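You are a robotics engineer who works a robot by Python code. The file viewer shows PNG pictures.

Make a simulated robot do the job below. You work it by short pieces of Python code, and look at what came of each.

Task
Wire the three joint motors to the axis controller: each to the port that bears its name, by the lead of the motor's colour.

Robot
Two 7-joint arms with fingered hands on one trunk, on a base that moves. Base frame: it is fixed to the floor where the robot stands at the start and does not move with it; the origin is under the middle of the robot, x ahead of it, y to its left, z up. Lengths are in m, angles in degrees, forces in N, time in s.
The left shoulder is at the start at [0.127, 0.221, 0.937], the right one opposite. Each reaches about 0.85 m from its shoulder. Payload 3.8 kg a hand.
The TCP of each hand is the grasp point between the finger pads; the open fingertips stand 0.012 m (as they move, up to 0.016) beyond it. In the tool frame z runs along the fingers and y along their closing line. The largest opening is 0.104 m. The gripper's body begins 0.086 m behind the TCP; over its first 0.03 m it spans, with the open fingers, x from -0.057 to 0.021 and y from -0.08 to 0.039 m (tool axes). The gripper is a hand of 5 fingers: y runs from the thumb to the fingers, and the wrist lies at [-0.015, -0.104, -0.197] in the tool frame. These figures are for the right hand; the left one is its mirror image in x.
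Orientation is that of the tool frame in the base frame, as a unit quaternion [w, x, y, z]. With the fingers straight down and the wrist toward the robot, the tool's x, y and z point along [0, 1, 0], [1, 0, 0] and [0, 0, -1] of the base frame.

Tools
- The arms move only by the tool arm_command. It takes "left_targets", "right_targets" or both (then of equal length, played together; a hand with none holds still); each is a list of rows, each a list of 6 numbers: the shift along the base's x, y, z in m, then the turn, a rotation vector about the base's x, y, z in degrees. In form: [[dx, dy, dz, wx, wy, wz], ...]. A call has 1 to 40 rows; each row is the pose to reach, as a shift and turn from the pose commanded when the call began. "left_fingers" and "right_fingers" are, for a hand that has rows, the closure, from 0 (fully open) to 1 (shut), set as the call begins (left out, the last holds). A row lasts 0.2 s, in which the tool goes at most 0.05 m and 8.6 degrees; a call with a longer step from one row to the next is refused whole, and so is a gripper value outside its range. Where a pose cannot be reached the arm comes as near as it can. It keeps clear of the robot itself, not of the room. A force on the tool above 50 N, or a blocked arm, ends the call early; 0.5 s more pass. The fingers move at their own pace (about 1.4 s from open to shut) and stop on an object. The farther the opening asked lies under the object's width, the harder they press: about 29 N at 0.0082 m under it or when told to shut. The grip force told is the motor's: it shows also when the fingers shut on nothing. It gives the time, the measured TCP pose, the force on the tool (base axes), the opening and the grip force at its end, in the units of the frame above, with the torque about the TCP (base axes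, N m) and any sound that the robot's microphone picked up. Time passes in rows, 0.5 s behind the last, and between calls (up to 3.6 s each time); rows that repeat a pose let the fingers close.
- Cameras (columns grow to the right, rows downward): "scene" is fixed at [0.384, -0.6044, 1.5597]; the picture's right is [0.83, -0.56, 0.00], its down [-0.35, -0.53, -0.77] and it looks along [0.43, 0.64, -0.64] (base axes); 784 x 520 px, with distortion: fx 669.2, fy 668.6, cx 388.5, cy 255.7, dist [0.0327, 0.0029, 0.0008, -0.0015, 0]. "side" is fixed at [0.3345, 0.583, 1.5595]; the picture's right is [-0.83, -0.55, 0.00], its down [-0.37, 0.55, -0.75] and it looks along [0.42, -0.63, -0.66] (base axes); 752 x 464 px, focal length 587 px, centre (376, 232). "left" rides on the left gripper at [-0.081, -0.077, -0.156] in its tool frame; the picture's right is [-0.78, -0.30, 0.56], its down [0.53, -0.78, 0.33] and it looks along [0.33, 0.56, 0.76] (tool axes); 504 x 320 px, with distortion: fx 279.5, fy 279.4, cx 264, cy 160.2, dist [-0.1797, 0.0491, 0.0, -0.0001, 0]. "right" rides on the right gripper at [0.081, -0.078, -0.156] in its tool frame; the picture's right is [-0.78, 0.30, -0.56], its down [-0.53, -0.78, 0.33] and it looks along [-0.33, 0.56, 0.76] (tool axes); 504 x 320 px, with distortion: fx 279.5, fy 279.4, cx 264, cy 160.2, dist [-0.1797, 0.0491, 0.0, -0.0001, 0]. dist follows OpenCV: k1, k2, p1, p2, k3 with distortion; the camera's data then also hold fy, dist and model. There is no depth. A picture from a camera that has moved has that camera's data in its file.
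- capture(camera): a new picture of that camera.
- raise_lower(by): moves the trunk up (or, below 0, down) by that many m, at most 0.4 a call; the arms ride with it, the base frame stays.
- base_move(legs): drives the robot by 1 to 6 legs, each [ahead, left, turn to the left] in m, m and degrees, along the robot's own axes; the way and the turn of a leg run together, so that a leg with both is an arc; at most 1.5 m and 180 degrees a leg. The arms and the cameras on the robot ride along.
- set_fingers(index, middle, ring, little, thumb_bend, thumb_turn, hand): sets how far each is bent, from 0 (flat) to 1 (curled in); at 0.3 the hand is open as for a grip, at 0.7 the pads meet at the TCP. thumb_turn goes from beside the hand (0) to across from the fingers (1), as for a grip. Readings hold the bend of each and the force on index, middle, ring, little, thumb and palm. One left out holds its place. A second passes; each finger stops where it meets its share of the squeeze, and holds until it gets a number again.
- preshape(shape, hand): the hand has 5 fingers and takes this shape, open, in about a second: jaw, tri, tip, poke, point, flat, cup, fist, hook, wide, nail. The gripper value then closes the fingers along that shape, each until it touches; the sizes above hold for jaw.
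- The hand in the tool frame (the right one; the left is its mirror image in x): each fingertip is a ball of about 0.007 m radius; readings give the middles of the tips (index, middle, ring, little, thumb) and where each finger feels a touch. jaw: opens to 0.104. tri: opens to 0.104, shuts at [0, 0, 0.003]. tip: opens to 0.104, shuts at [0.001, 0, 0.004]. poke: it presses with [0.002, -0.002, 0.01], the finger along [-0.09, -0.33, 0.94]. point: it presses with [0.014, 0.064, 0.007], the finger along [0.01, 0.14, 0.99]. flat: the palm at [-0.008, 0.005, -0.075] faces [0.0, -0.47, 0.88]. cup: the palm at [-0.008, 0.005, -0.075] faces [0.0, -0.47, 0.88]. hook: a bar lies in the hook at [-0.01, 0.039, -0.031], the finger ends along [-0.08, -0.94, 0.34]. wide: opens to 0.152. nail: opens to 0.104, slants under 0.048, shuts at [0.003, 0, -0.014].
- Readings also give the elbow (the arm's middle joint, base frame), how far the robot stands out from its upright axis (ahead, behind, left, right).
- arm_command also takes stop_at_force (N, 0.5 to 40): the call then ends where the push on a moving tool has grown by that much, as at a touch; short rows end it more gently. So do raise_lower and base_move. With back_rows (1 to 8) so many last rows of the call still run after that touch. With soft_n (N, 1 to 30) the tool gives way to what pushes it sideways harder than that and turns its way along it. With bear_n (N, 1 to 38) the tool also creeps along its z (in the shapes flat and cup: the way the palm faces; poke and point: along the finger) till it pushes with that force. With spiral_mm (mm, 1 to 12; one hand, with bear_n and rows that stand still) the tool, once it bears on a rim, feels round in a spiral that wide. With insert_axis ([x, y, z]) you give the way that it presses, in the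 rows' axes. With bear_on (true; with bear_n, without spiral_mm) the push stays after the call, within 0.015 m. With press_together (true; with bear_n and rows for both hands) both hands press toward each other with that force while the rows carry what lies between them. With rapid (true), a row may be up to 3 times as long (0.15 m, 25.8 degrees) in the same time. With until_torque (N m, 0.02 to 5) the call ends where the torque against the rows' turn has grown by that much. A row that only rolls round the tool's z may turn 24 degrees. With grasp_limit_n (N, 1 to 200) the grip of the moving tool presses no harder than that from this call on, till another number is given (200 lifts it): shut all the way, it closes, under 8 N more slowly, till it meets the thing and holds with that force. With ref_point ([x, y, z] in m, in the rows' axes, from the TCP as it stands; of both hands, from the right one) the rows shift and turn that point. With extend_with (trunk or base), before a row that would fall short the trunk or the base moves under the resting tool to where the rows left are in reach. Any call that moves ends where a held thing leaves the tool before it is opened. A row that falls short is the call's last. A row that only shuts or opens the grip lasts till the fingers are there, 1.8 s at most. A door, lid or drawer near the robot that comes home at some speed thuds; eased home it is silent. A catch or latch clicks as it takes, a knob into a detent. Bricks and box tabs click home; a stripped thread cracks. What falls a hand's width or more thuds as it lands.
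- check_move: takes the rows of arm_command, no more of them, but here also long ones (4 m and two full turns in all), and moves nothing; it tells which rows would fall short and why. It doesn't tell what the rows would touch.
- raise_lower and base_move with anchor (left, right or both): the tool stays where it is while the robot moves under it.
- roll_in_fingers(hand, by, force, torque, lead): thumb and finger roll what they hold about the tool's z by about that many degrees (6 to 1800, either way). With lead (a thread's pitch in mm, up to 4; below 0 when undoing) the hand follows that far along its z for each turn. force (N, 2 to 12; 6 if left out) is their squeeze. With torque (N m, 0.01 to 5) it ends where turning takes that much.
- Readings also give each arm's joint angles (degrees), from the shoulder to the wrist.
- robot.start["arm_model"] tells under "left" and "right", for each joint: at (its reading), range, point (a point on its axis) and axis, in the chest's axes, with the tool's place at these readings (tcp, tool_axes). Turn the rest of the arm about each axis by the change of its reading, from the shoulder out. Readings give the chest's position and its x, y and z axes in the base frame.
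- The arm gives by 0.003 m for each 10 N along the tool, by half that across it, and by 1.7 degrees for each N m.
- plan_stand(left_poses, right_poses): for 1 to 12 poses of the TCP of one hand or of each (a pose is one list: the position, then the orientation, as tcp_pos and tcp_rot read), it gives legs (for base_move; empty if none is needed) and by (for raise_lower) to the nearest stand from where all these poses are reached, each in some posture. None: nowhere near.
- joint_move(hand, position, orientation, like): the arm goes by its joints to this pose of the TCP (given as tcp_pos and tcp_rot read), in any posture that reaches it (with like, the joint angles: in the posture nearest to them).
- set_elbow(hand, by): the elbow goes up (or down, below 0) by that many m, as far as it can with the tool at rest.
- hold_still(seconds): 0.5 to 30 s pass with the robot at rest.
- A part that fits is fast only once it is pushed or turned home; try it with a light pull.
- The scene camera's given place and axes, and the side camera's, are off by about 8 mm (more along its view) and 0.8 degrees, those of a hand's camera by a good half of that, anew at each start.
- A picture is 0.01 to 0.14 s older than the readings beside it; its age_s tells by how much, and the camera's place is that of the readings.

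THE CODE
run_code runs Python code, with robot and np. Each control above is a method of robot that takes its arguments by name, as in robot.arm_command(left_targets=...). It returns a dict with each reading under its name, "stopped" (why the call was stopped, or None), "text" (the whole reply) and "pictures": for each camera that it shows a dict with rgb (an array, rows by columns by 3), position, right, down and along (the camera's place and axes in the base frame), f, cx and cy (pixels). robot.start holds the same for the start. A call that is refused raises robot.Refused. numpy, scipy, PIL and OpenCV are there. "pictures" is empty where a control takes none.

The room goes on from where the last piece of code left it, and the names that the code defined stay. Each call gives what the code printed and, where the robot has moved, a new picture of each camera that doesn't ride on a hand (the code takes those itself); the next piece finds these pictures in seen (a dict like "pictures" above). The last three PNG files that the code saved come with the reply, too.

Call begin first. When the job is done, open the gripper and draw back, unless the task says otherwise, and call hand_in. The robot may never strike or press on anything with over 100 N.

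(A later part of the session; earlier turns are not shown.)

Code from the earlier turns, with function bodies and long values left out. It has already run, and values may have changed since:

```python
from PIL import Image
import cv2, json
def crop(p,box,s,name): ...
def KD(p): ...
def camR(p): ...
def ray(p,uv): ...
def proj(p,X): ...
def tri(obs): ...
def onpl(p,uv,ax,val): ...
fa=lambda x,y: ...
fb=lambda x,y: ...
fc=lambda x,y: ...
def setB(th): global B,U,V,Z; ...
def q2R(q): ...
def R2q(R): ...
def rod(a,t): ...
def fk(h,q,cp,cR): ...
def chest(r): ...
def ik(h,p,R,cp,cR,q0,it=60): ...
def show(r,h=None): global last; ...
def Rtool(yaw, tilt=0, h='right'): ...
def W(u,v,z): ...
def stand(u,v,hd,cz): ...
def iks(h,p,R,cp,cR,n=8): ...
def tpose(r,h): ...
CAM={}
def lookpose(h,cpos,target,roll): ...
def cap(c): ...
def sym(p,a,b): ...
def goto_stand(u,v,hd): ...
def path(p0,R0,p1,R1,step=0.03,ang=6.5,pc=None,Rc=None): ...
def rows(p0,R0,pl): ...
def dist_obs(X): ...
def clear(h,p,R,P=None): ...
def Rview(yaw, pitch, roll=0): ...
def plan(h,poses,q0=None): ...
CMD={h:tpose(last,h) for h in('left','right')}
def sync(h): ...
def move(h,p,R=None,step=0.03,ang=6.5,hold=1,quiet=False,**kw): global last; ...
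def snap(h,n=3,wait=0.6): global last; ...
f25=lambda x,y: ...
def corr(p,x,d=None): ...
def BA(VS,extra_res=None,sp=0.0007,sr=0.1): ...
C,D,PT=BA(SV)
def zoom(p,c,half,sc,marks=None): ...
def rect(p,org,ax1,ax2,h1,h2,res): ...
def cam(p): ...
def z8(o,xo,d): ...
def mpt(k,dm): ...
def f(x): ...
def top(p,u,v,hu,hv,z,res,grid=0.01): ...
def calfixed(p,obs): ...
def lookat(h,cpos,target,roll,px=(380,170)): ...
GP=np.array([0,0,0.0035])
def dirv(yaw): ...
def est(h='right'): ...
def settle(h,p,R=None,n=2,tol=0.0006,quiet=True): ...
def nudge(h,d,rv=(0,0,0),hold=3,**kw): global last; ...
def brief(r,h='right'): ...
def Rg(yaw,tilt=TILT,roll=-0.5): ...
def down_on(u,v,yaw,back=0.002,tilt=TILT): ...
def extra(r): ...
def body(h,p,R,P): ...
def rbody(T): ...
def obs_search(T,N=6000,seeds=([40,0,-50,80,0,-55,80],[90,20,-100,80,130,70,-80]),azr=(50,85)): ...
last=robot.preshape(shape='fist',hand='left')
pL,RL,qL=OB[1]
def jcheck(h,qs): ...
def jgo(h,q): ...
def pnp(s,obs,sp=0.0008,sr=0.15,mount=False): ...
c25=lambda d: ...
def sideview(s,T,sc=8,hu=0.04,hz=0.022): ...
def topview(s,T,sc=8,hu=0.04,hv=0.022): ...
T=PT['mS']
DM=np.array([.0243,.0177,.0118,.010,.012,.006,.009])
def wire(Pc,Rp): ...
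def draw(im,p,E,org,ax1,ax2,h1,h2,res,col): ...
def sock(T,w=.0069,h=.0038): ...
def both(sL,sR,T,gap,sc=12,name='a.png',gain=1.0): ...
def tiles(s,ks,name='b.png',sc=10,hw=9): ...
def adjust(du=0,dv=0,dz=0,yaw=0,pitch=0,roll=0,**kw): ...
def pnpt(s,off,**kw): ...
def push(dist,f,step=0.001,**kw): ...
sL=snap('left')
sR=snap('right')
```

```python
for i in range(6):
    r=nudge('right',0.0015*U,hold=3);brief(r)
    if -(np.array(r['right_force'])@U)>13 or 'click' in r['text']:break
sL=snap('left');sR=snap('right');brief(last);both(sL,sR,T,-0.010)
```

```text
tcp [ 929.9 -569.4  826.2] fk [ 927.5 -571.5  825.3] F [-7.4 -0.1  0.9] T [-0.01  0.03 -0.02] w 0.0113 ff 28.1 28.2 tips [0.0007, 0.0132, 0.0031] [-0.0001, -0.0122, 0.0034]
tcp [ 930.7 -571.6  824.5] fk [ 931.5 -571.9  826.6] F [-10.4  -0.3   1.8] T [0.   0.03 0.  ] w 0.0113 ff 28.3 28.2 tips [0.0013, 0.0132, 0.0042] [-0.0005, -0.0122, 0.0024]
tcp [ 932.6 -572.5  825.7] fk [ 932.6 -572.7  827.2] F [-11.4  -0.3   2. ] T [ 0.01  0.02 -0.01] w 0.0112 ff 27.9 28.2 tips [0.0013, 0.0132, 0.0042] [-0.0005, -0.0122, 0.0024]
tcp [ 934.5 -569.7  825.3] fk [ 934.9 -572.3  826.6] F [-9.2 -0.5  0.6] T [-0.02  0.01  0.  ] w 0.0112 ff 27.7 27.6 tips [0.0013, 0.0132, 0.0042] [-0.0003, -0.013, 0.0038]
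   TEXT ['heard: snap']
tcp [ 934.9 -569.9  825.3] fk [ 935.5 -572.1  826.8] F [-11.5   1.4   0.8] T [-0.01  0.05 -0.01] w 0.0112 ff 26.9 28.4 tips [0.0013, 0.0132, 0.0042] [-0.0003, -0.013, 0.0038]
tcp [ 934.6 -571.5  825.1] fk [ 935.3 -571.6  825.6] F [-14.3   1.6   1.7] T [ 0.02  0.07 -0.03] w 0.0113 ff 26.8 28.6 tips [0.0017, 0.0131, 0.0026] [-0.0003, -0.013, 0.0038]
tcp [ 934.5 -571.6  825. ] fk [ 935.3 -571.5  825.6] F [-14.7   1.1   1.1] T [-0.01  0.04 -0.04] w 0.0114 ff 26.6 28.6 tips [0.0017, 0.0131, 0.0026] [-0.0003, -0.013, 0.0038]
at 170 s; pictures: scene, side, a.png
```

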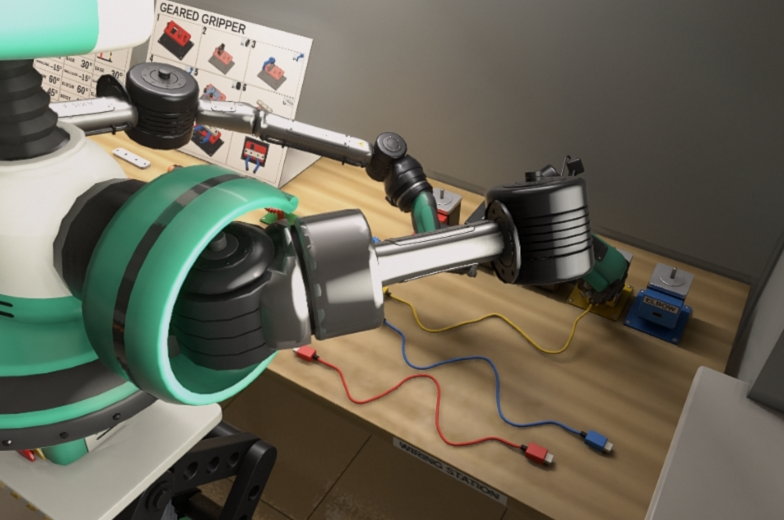

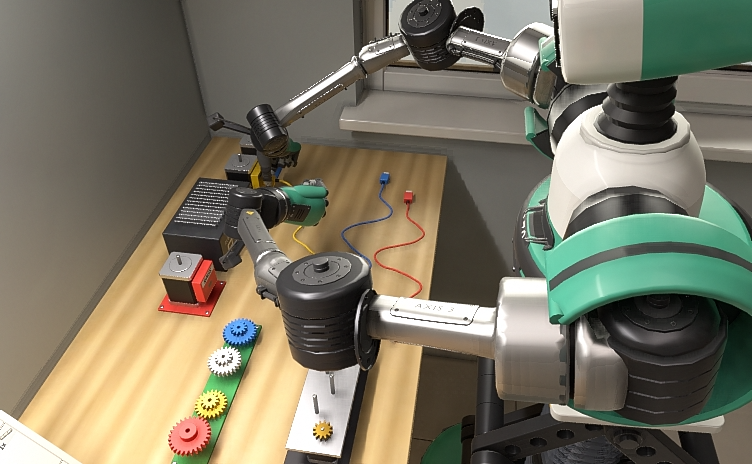

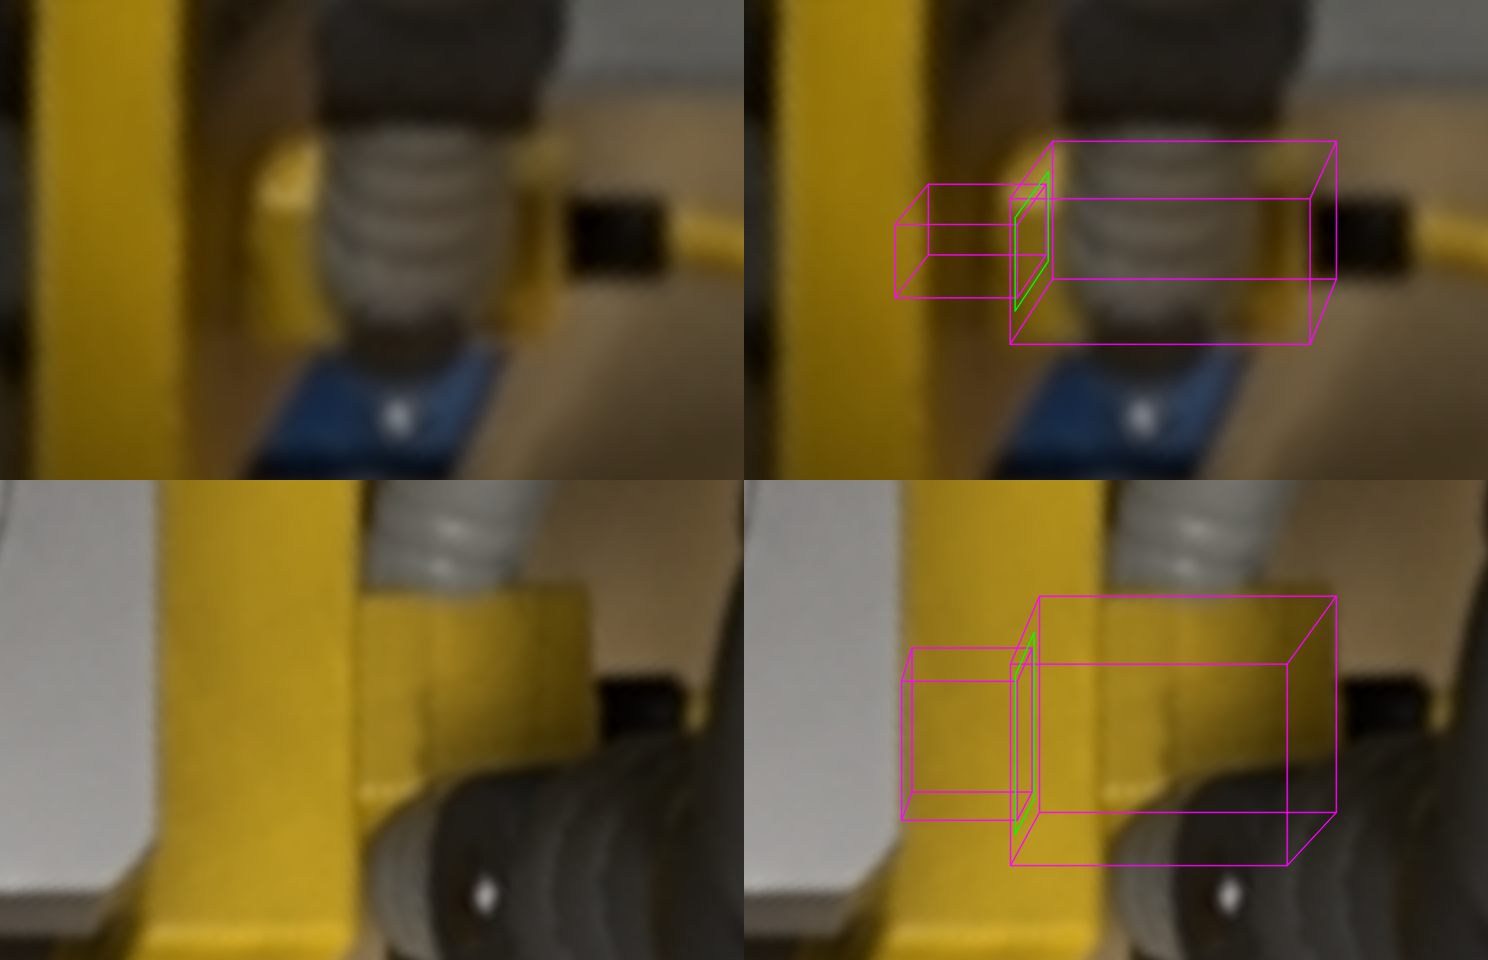

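```python
def Fu(r):return float(np.array(r['right_force'])@U)
def unload(pull=2.0):
    for i in range(14):
        f=Fu(last)
        if f>pull:break
        r=nudge('right',-(0.002 if f<-5 else 0.001)*U,hold=3);print(round(Fu(r),1),round(np.array(r['right_tcp_pos'])@U*1000,1),end=' | ');extra(r)
    print()
unload()
sL=snap('left');brief(last)
r=nudge('right',0.0015*U,hold=3);brief(r)
r=nudge('right',[0,0,0],hold=4,right_fingers=0.74);brief(r)
r=move('right',CMD['right'][0]+W(-0.004,0,0.03),step=0.005,quiet=True,stop_at_force=4);brief(r)
sL2=snap('left');sR=snap('right');both(sL,sR,T,-0.010,name='b.png');both(sL2,sR,T,-0.010)
```

```text
-11.2 934.1 | -8.1 934.8 | -6.1 934.8 | -3.0 934.3 | 1.4 934.2 | 5.0 933.8 | 
tcp [ 933.9 -571.5  824.7] fk [ 933.  -571.2  825.1] F [ 3.7  3.1 -1. ] T [-0.    0.02  0.07] w 0.0114 ff 26.0 28.7 tips [0.0017, 0.0131, 0.0026] [0.0029, -0.0129, 0.0035]
tcp [ 934.4 -571.8  824.8] fk [ 933.7 -571.4  825.6] F [ 1.2  3.4 -0.3] T [0.02 0.01 0.05] w 0.0114 ff 26.2 29.3 tips [0.0017, 0.0131, 0.0026] [0.0022, -0.0138, 0.0034]
tcp [ 933.5 -572.8  826. ] fk [ 933.8 -573.   826.5] F [ 0.4 -0.2  0.6] T [-0.03 -0.03  0.02] w 0.0285 ff 0.0 0.1 tips [-0.0002, 0.02, 0.0034] [0.0007, -0.021, 0.0027]
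tcp [ 928.7 -571.5  853.9] fk [ 926.8 -571.5  854.1] F [ 0.6 -0.5 -0.1] T [ 0.01  0.04 -0.03] w 0.0285 ff 0.0 0.0 tips [-0.0002, 0.02, 0.0034] [0.0007, -0.021, 0.0027]
at 181 s; pictures: scene, side, b.png, a.png
```

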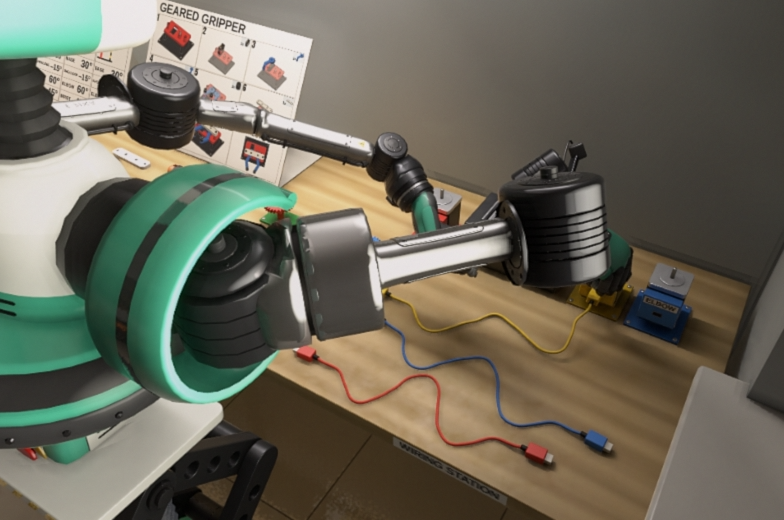

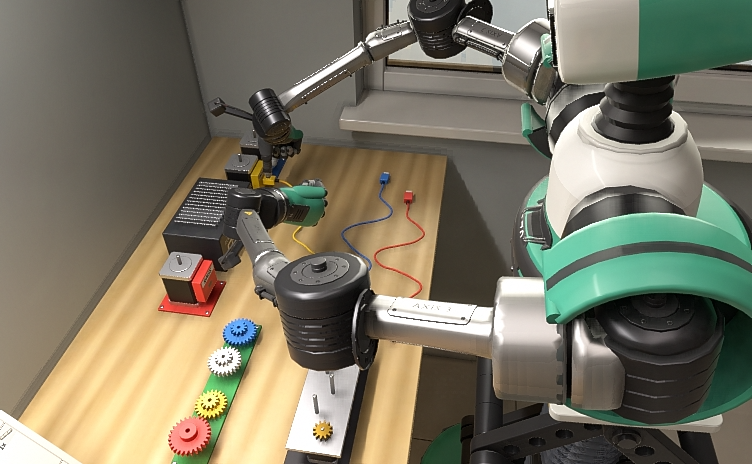

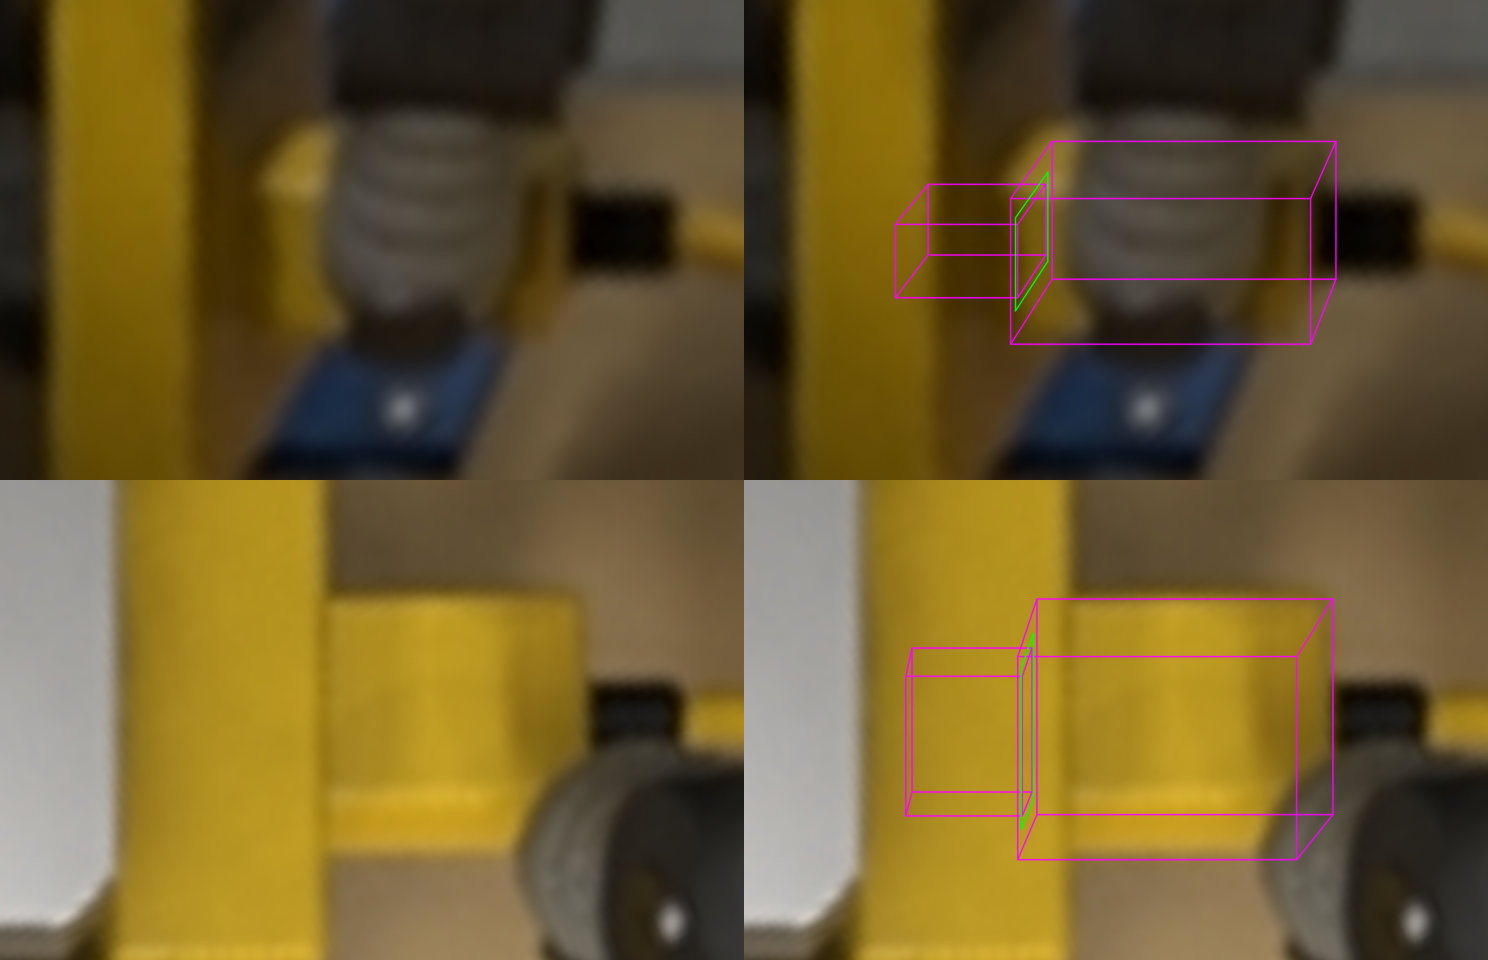

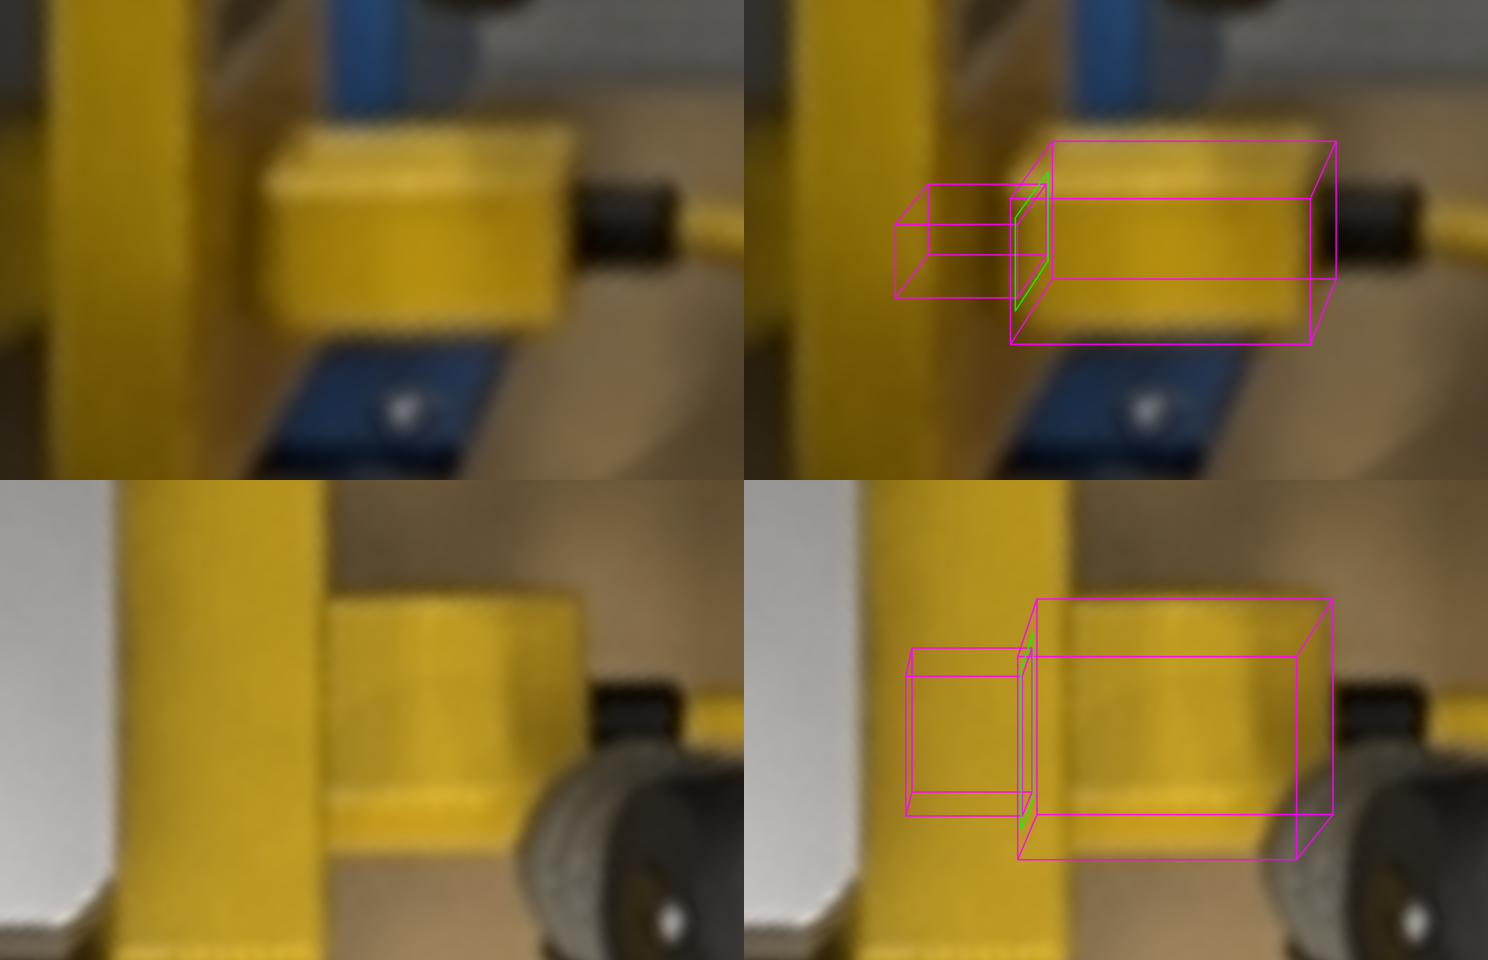

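```python
pPark=W(0.76,-0.03,1.14)
plan('left',[(pL+W(0,0.05,0.06),RL),(pPark,RL)])
r=move('left',pL+W(0,0.05,0.06),RL,step=0.02,quiet=True);r=move('left',pPark,RL)
r=move('right',CMD['right'][0]+W(-0.03,0,0.03),quiet=True)
def fixed(c):
    p=cap(c);p['h']=c;return p
sd=fixed('side');Image.fromarray(top(cam(sd),0.76,-0.42,0.2,0.3,0.786,0.0005,0.025)).save('b.png')
plan('right',[(W(0.82,-0.40,0.88),Rg(45)),(W(0.81,-0.30,0.85),Rg(90))])
r=move('right',W(0.82,-0.40,0.88),Rg(45),quiet=True);r=move('right',W(0.81,-0.30,0.85),Rg(90),right_fingers=0.70);s=snap('right')
Image.fromarray(top(cam(s),0.81,-0.27,0.04,0.05,0.7915,0.000125)).save('a.png');crop(s,(0,0,504,320),2,'c.png')
```

```text
[ 0.825 -0.386  0.965] err 0.000 margin 25 clear 0.052 [  90.    8. -100.   67.  -26.   48.  -12.] [0.66 0.07 1.14]
[ 0.76 -0.03  1.14] err 0.000 margin 34 clear 0.072 [ 97.  69. -80. 104. -27.  81.  -3.] [0.5  0.33 1.18]
t 186.4 stopped None
left uvz [ 0.7604 -0.0293  1.1401] F [ 0.4798  0.3314 -0.7   ] T [-0.0265 -0.01   -0.02  ] w 0.0958 g 0.0 ff [0.0, 0.1, 0.1, 0.0, 0.0, 0.0]
   q [110.9, 69.8, -97.2, 104.3, -22.3, 78.4, -7.0] elbow [0.5016 0.3281 1.2085]
   err mm [0.4 0.7 0.1] deg [0.03 0.02 0.18]
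[ 0.82 -0.4   0.88] err 0.000 margin 21 clear 0.042 [  94.   63. -108.  123. -141.   78.  -60.] [ 0.53 -0.63  1.17]
[ 0.81 -0.3   0.85] err 0.000 margin 19 clear 0.050 [  84.   61. -101.  120. -142.   52.  -97.] [ 0.54 -0.62  1.14]
t 191.8 stopped None
right uvz [ 0.8105 -0.2994  0.8521] F [ 0.0995 -0.2648 -0.2   ] T [ 0.0232 -0.0215  0.01  ] w 0.0317 g 0.0 ff [0.1, 0.0, 0.1, 0.1, 0.0, 0.1]
   q [102.8, 57.2, -122.4, 120.3, -141.2, 45.3, -87.6] elbow [ 0.554  -0.6074  1.1844]
   err mm [0.5 0.6 2.1] deg [0.27 0.14 0.3 ]
at 192 s; pictures: scene, side, b.png, a.png, c.png
```

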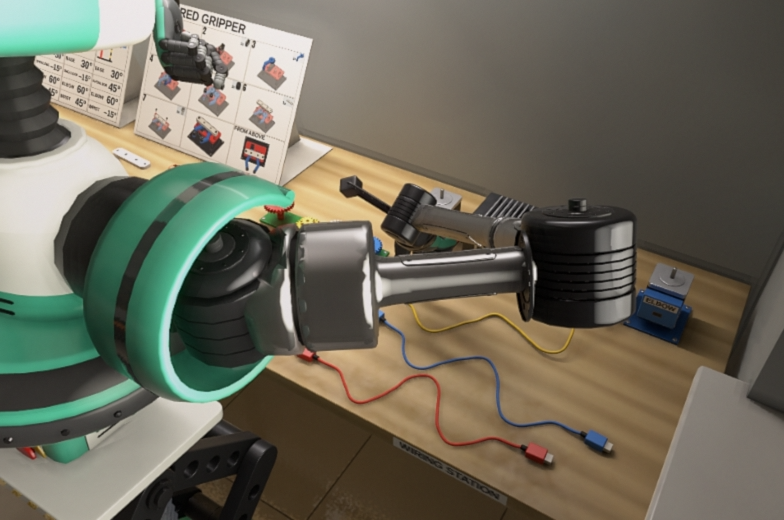

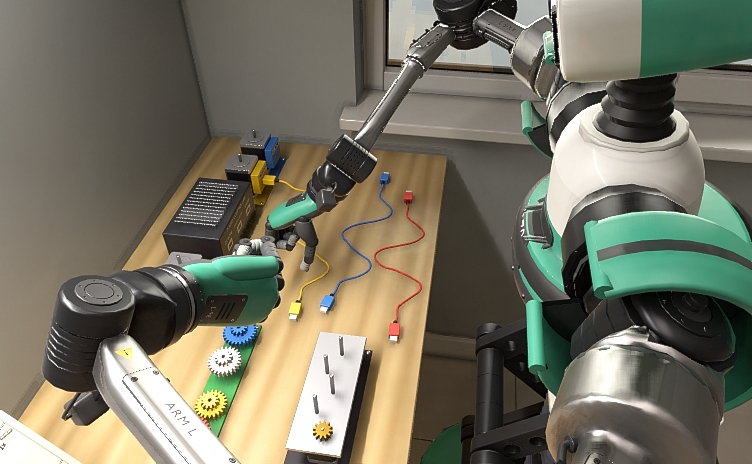

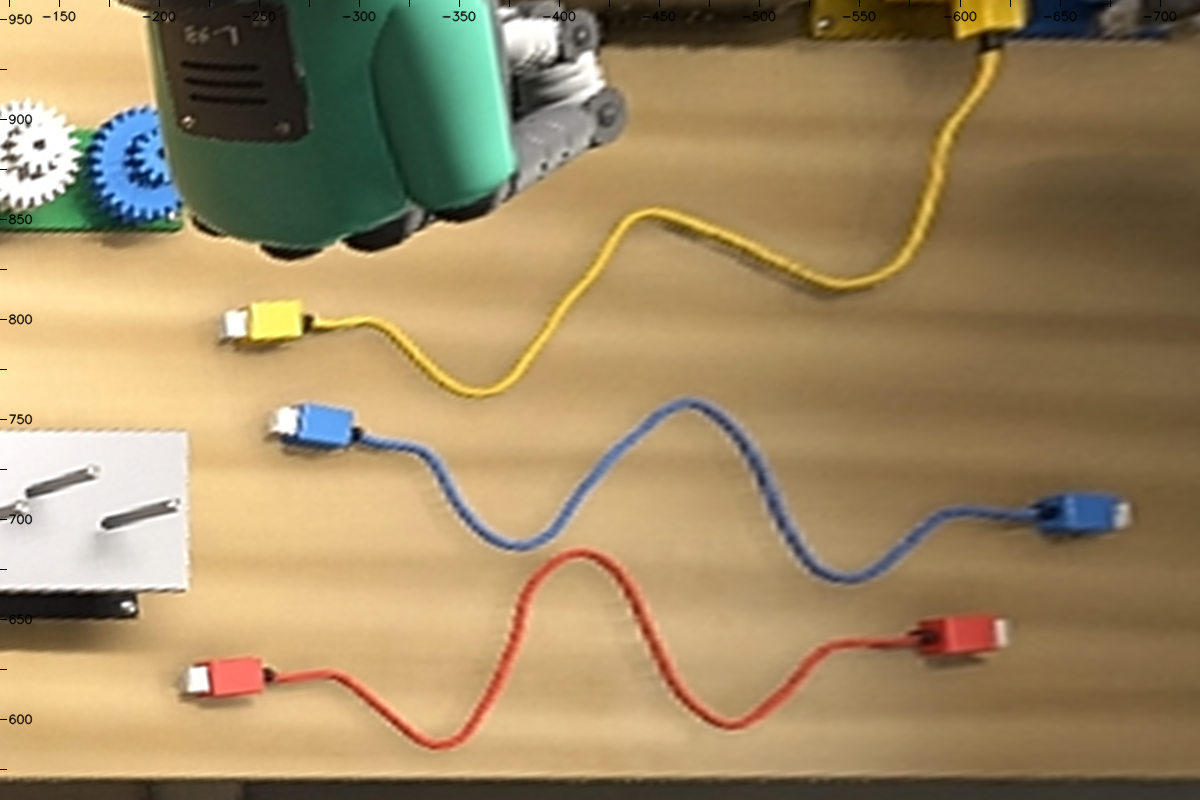

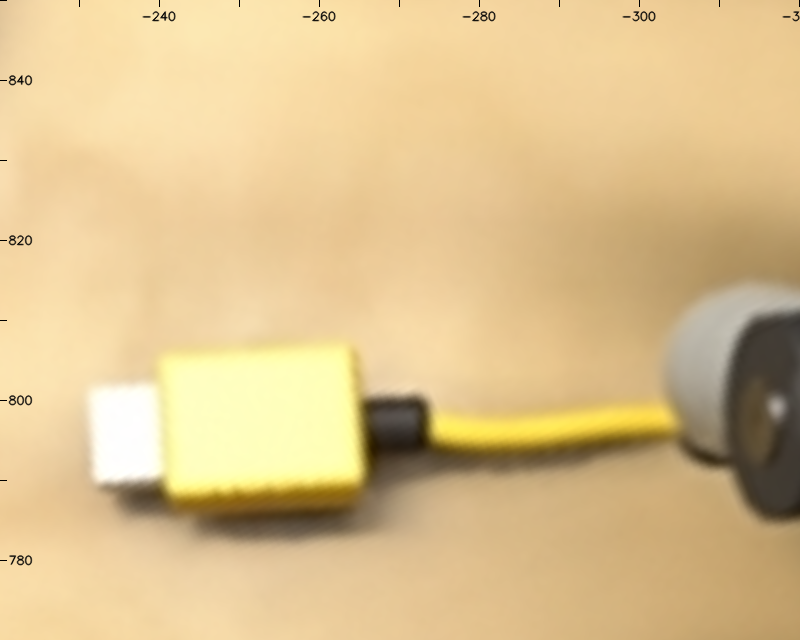

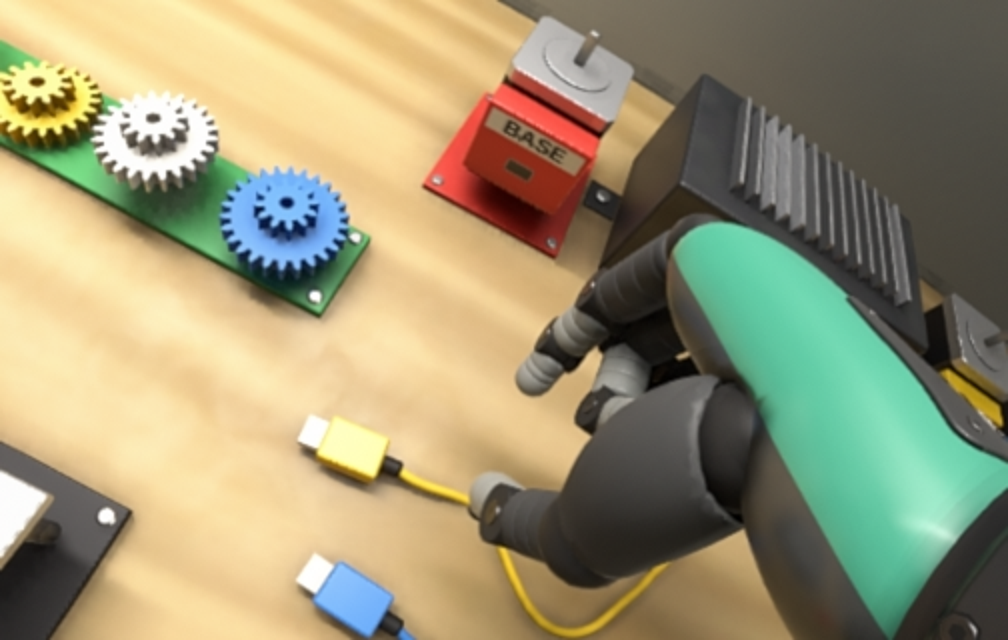

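```python
def grab():
    r=nudge('right',0.0003*Z,hold=6,right_fingers=1.0,grasp_limit_n=18);brief(r)
    r=move('right',CMD['right'][0]+0.015*Z,step=0.005,quiet=True);print(r.get('right_touch'))
    r=nudge('right',[0,0,0],hold=5,right_fingers=1.0,grasp_limit_n=200);brief(r)
r=down_on(0.7976,-0.2525,92.3)
s0=snap('right');brief(last)
z=np.array(last['right_tcp_pos'])[2]
if z<0.795:
    grab()
s1=snap('right')
Image.fromarray(np.hstack([zoom(s,(255,218),(45,45),8)[0] for s in(s0,s1)])).save('a.png')
```

```text
settled err [-0.   1.  -1.9] fk [ 0.7  0.2 -1.1]
   TEXT ['stopped in row 9 (right hand): force stop']
tcp [ 798.4 -255.2  791.6] fk [ 799.1 -255.2  791.6] F [-0.7  0.2  1.6] T [0.01 0.02 0.  ] w 0.0325 ff 0.6 0.5 tips [0.0001, 0.0215, 0.0042] [0.0005, -0.0224, 0.0034]
   TEXT ['stopped in row 9 (right hand): force stop']
G off [ 0.6  0.  -0.8]
tcp [ 798.1 -256.   792. ] fk [ 798.7 -256.3  792.1] F [-0.3  1.5  1.4] T [-0.   -0.05  0.04] w 0.0296 ff 2.1 0.0 tips [0.0001, 0.0215, 0.0042] [0.0004, -0.0241, 0.0027]
tcp [ 798.4 -256.1  791.6] fk [ 798.9 -256.3  791.5] F [ 0.   0.  -1.1] T [-0.    0.01 -0.05] w 0.0146 ff 15.9 15.8 tips [0.0044, 0.0112, 0.0045] [0.001, -0.014, 0.0018]
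[[0.0046, 0.0089, 0.0039], None, None, None, [0.0023, -0.0088, 0.0023]]
tcp [ 799.3 -255.5  805.6] fk [ 800.4 -256.1  806.1] F [-0.5 -0.3 -0.3] T [ 0.   -0.04 -0.01] w 0.0116 ff 26.8 26.8 tips [0.0014, 0.0131, 0.0039] [0.004, -0.0123, 0.0027]
at 205 s; pictures: scene, side, a.png
```

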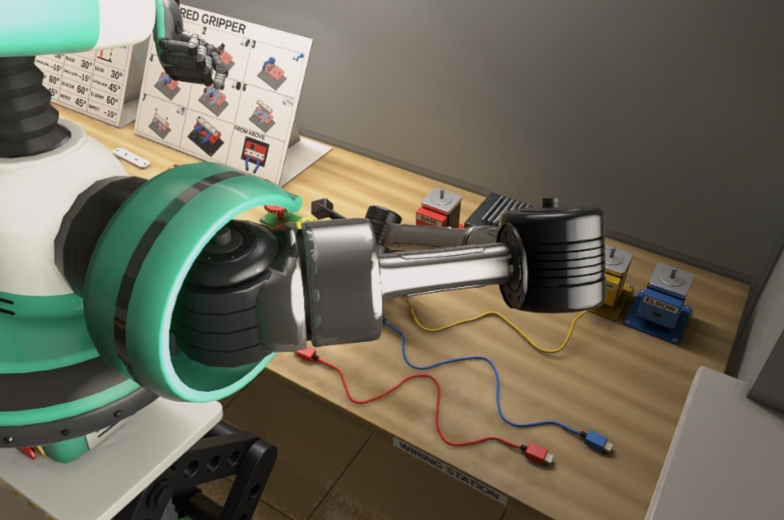

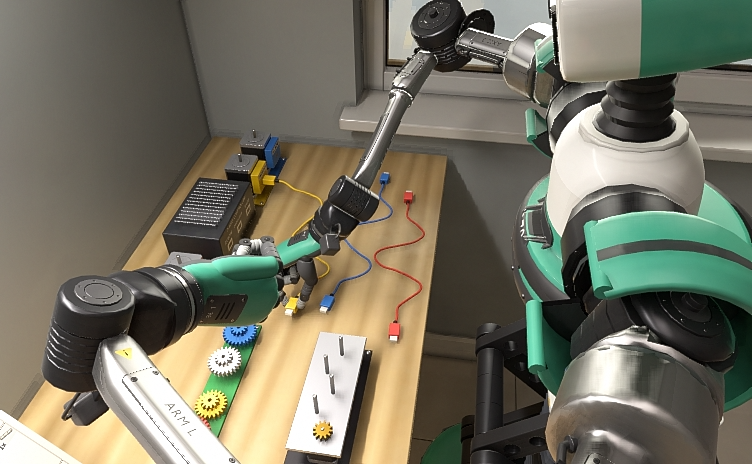

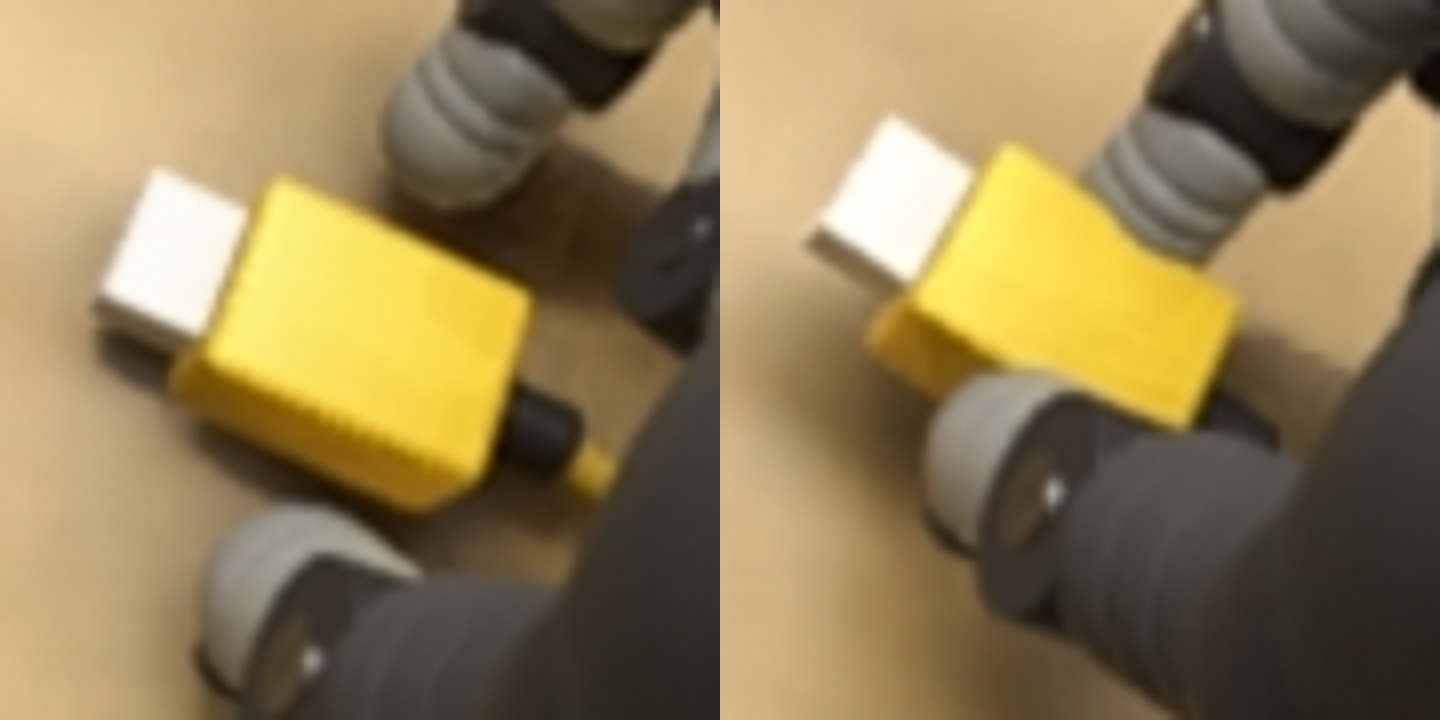

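```python
T=PT['pS']
R=Rg(8);G=T+W(-0.05,0,0.003);p=G-R@GP
wp=[(W(0.84,-0.29,0.835),Rg(50)),(W(0.885,-0.35,0.83),Rg(15)),(p,R)]
plan('right',wp)
for a in wp:
    r=move('right',*a,step=0.012,ang=5,quiet=True);brief(r)
sR=snap('right');crop(sR,(0,0,504,320),2.5,'a.png')
OB=obs_search(T,azr=(55,80))
```

```text
[ 0.84  -0.29   0.835] err 0.000 margin 13 clear 0.013 [  90.   42. -109.  112. -142.   79.  -52.] [ 0.61 -0.55  1.14]
[ 0.885 -0.35   0.83 ] err 0.000 margin 26 clear 0.030 [  93.   33. -112.   93. -126.   89.  -32.] [ 0.64 -0.51  1.15]
[ 0.899 -0.415  0.826] err 0.000 margin 27 clear 0.024 [  93.   38. -113.   89. -125.   87.  -34.] [ 0.62 -0.54  1.15]
tcp [ 839.1 -290.5  836. ] fk [ 841.  -291.2  835.4] F [-0.2 -0.  -0.6] T [ 0.05 -0.04 -0.01] w 0.0112 ff 26.2 26.3 tips [0.0014, 0.0131, 0.0039] [0.0003, -0.0133, 0.0025]
tcp [ 886.3 -350.3  830.3] fk [ 885.3 -350.6  829.5] F [-0.2  0.3  0.6] T [0.01 0.   0.01] w 0.012 ff 25.6 25.5 tips [0.0009, 0.0115, 0.004] [0.0054, -0.014, 0.0034]
tcp [ 900.3 -415.6  827.6] fk [ 899.5 -415.   826.1] F [0.4 0.1 0.8] T [-0.04  0.01  0.03] w 0.0113 ff 28.0 28.1 tips [0.0005, 0.0126, 0.0041] [-0.0029, -0.0132, 0.0021]
0 [ 0.32  0.31 13.48 77.89 77.73] [442.  67.] m 30 cl 0.029 dh 0.038 [ 66.   7. -61.  37. -24.  45.  29.] [ 1.02 -0.25  0.93] [0.63 0.07 1.04]
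1 [  0.35   0.33  18.28  71.29 168.33] [440. 258.] m 6 cl 0.037 dh 0.040 [ 112.    6. -141.   89.   23.   24.  -56.] [ 0.8  -0.3   0.87] [0.66 0.07 1.24]
2 [  0.36   0.35  11.84  65.83 147.49] [424. 262.] m 12 cl 0.031 dh 0.042 [ 107.   14. -135.   92.   35.   25.  -57.] [ 0.8  -0.3   0.89] [0.66 0.12 1.21]
3 [  0.37   0.35  14.73  73.75 167.68] [433. 200.] m 10 cl 0.028 dh 0.048 [ 22. -12. -13.  92.  52. -93. 162.] [ 0.81 -0.27  0.9 ] [ 0.48 -0.    0.91]
4 [   0.37    0.33   23.46   72.47 -169.36] [437. 216.] m 11 cl 0.032 dh 0.041 [ 23. -12. -22.  93.  34. -91. 152.] [ 0.81 -0.3   0.87] [ 0.48 -0.01  0.91]
5 [ 0.37  0.35 15.63 64.56 80.12] [450.  63.] m 53 cl 0.036 dh 0.035 [ 54.  30. -63.  84. -30.  11.  37.] [ 0.96 -0.21  0.96] [0.58 0.19 1.01]
at 212 s; pictures: scene, side, a.png
```

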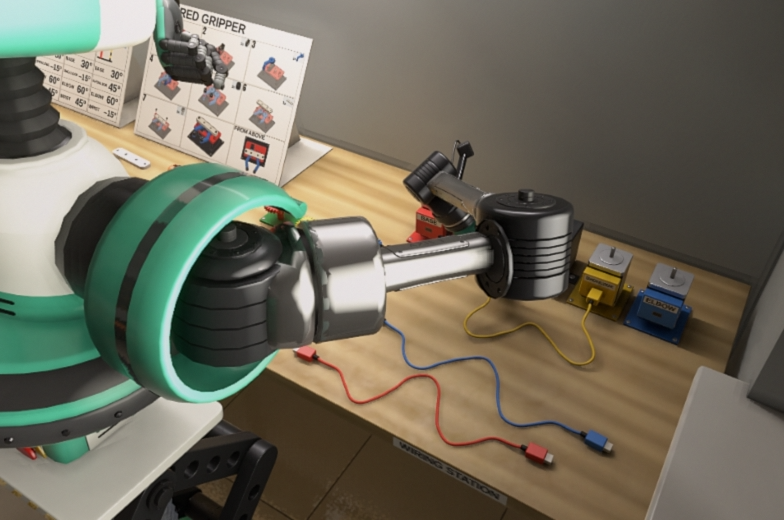

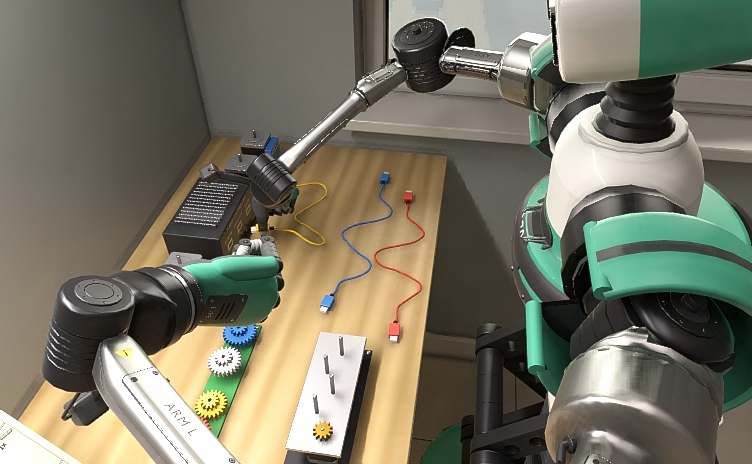

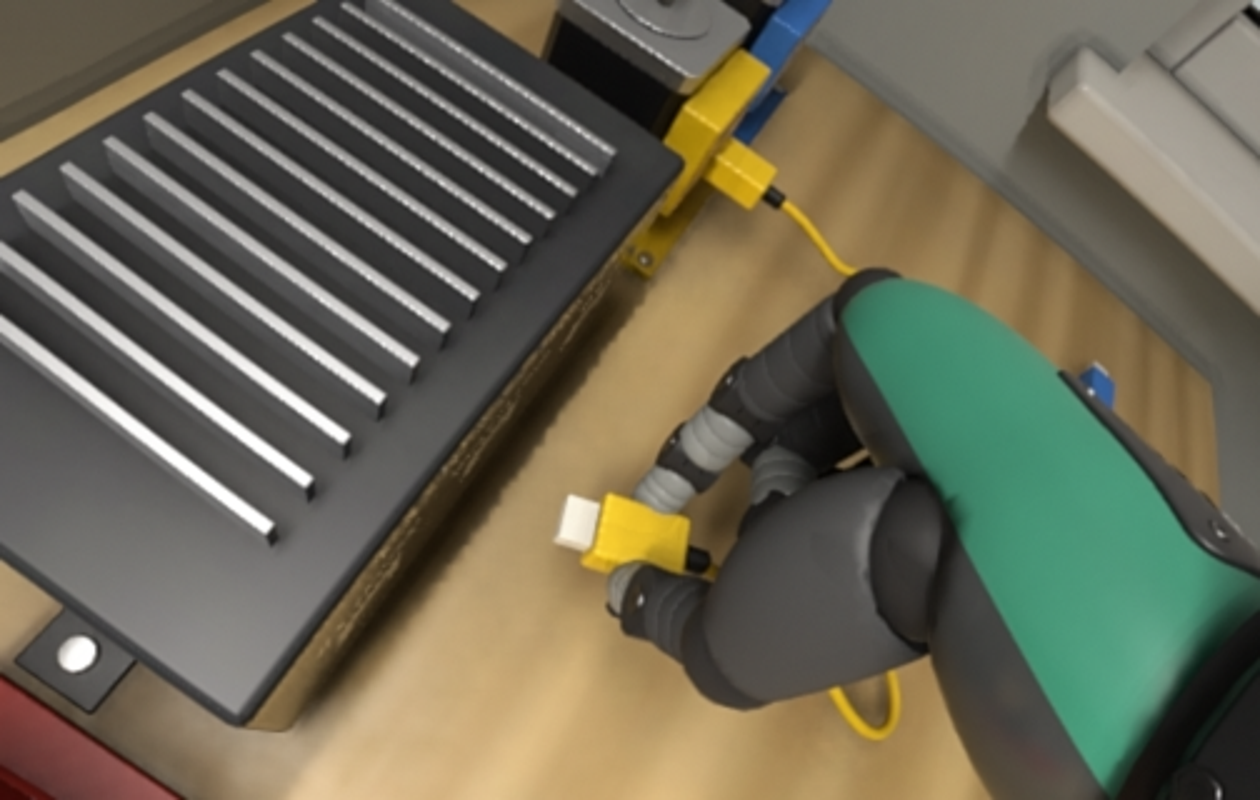

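```python
r=nudge('right',[0,0,0],hold=5,right_fingers=1.0,grasp_limit_n=12);brief(r)
ims=[]
for i in range(4):
    last=robot.hold_still(seconds=0.7);brief(last);ims.append(zoom(cap('right'),(255,218),(45,45),4)[0])
Image.fromarray(np.hstack(ims)).save('a.png')
```

```text
tcp [ 900.2 -415.2  827.6] fk [ 899.9 -415.4  827.1] F [-0.2  0.2 -0.6] T [-0.   -0.01  0.01] w 0.0135 ff 11.3 11.3 tips [0.0012, 0.0121, 0.0024] [0.0017, -0.0162, 0.0033]
tcp [ 900.2 -415.2  827.6] fk [ 899.9 -415.4  827.1] F [-0.2 -0.4 -0.5] T [-0.01 -0.    0.01] w 0.0129 ff 11.4 11.3 tips [0.001, 0.0124, 0.0043] [0.0017, -0.0162, 0.0033]
tcp [ 900.2 -415.2  827.6] fk [ 899.9 -415.4  827.1] F [-0.6  0.3  0.1] T [-0.   -0.01  0.01] w 0.0129 ff 11.4 11.4 tips [0.001, 0.0124, 0.0043] [0.0017, -0.0162, 0.0033]
tcp [ 900.2 -415.2  827.6] fk [ 899.9 -415.4  827.1] F [ 0.4  0.5 -0.8] T [-0.02  0.01  0.01] w 0.0136 ff 11.6 11.6 tips [0.001, 0.0124, 0.0043] [0.0017, -0.0162, 0.0033]
tcp [ 900.2 -415.2  827.6] fk [ 899.9 -415.4  827.1] F [-0.4  0.7 -0.1] T [0.   0.   0.01] w 0.0135 ff 11.6 11.6 tips [0.001, 0.0124, 0.0043] [0.001, -0.0161, 0.0037]
at 216 s; pictures: scene, side, a.png
```

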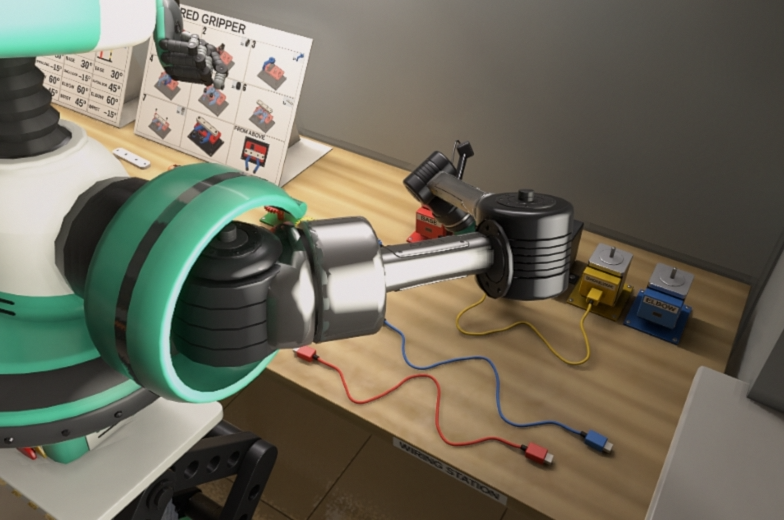

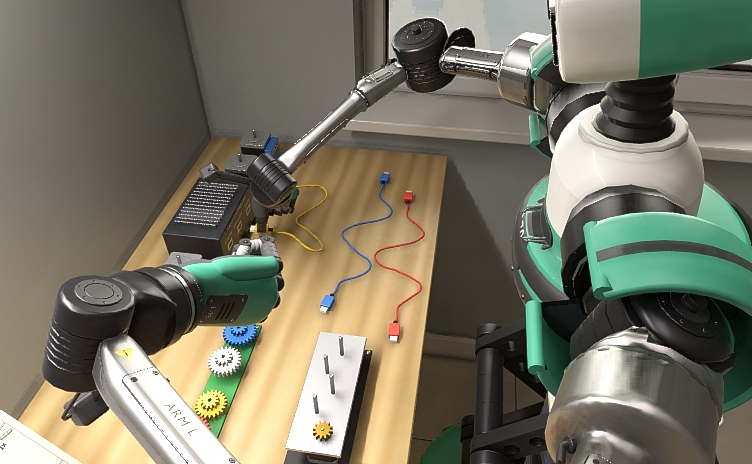

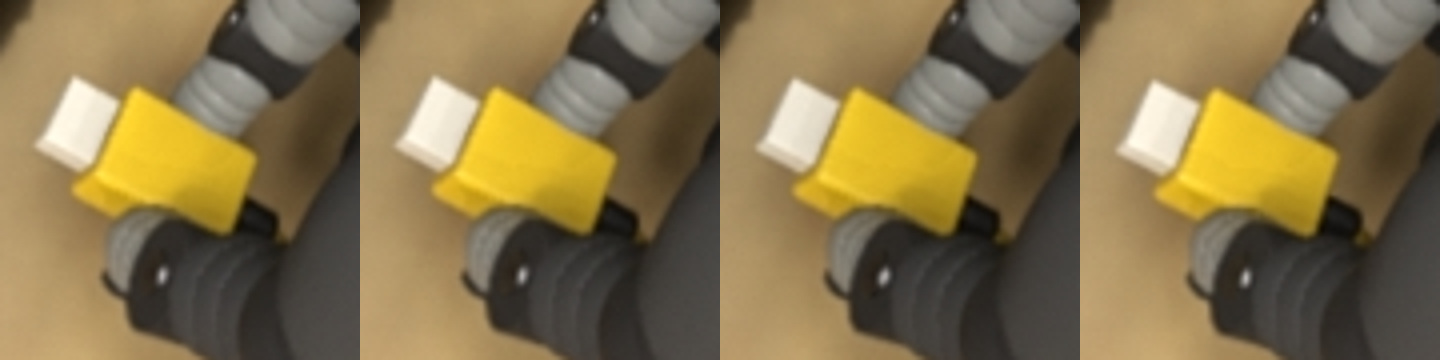

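```python
R=Rg(2);G=T+W(-0.042,0,0.003);r=move('right',G-R@GP,R,step=0.005,ang=2,quiet=True);brief(r)
def lcheck(p,R,T):
    cp,cR=chest(last);q,e,m,P=ik('left',p,R,cp,cR,[90,10,-105,75,-18,50,-18],40);XL,rL=body('left',p,R,P);XR,rR=rbody(T)
    c=(p+R@CAM['left'][0])@B;print('cam',c.round(3),'e %.3f m %.0f cl %.3f dh %.3f'%(e,m,(dist_obs(XL)-rL).min(),(np.linalg.norm(XL[:,None]-XR[None],axis=2)-rL[:,None]-rR[None]).min()),q.round())
pO=pL+W(-0.04,0.165,0.015);lcheck(pO,RL,T)
plan('left',[(pO+W(0,0.03,0.04),RL),(pO,RL)])
r=move('left',pO+W(0,0.03,0.04),RL,step=0.025,quiet=True);r=move('left',pO,RL,step=0.008,stop_at_force=5)
sL=snap('left');sR=snap('right');brief(last)
both(sL,sR,T,0.018);crop(sL,(0,0,504,320),2,'c.png');tiles(sL,['pE','pS','pB','rFR','yFL','shY'])
```

```text
tcp [ 908.7 -414.4  825.1] fk [ 907.3 -413.8  825.5] F [ 0.1 -0.3 -0.4] T [0.   0.   0.01] w 0.0135 ff 11.6 11.6 tips [0.001, 0.0124, 0.0043] [0.001, -0.0161, 0.0037]
cam [ 0.845 -0.089  0.92 ] e 0.000 m 45 cl 0.031 dh 0.040 [  86.   30. -102.   89.  -30.   45.  -17.]
[ 0.785 -0.241  0.96 ] err 0.000 margin 38 clear 0.058 [ 84.  37. -93.  95. -38.  50.  -8.] [0.62 0.22 1.12]
[ 0.785 -0.271  0.92 ] err 0.000 margin 52 clear 0.031 [ 78.  31. -92.  89. -42.  48. -10.] [0.63 0.19 1.09]
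t 222.9 stopped None
left uvz [ 0.7842 -0.2711  0.9214] F [-1.0919 -0.7126  0.    ] T [-0.01    0.0265  0.04  ] w 0.0958 g 0.0 ff [0.1, 0.0, 0.0, 0.0, 0.0, 0.1]
   q [87.4, 30.1, -104.5, 89.7, -27.5, 43.7, -18.5] elbow [0.6378 0.1846 1.1313]
   err mm [-0.7 -0.1  1. ] deg [-0.07  0.14  0.17]
tcp [ 908.6 -414.3  824.9] fk [ 908.1 -414.3  826.5] F [-0.1 -0.9 -0.1] T [ 0.03 -0.07  0.02] w 0.0135 ff 11.6 11.6 tips [0.001, 0.0124, 0.0043] [0.001, -0.0161, 0.0037]
at 224 s; pictures: scene, side, a.png, c.png, b.png
```

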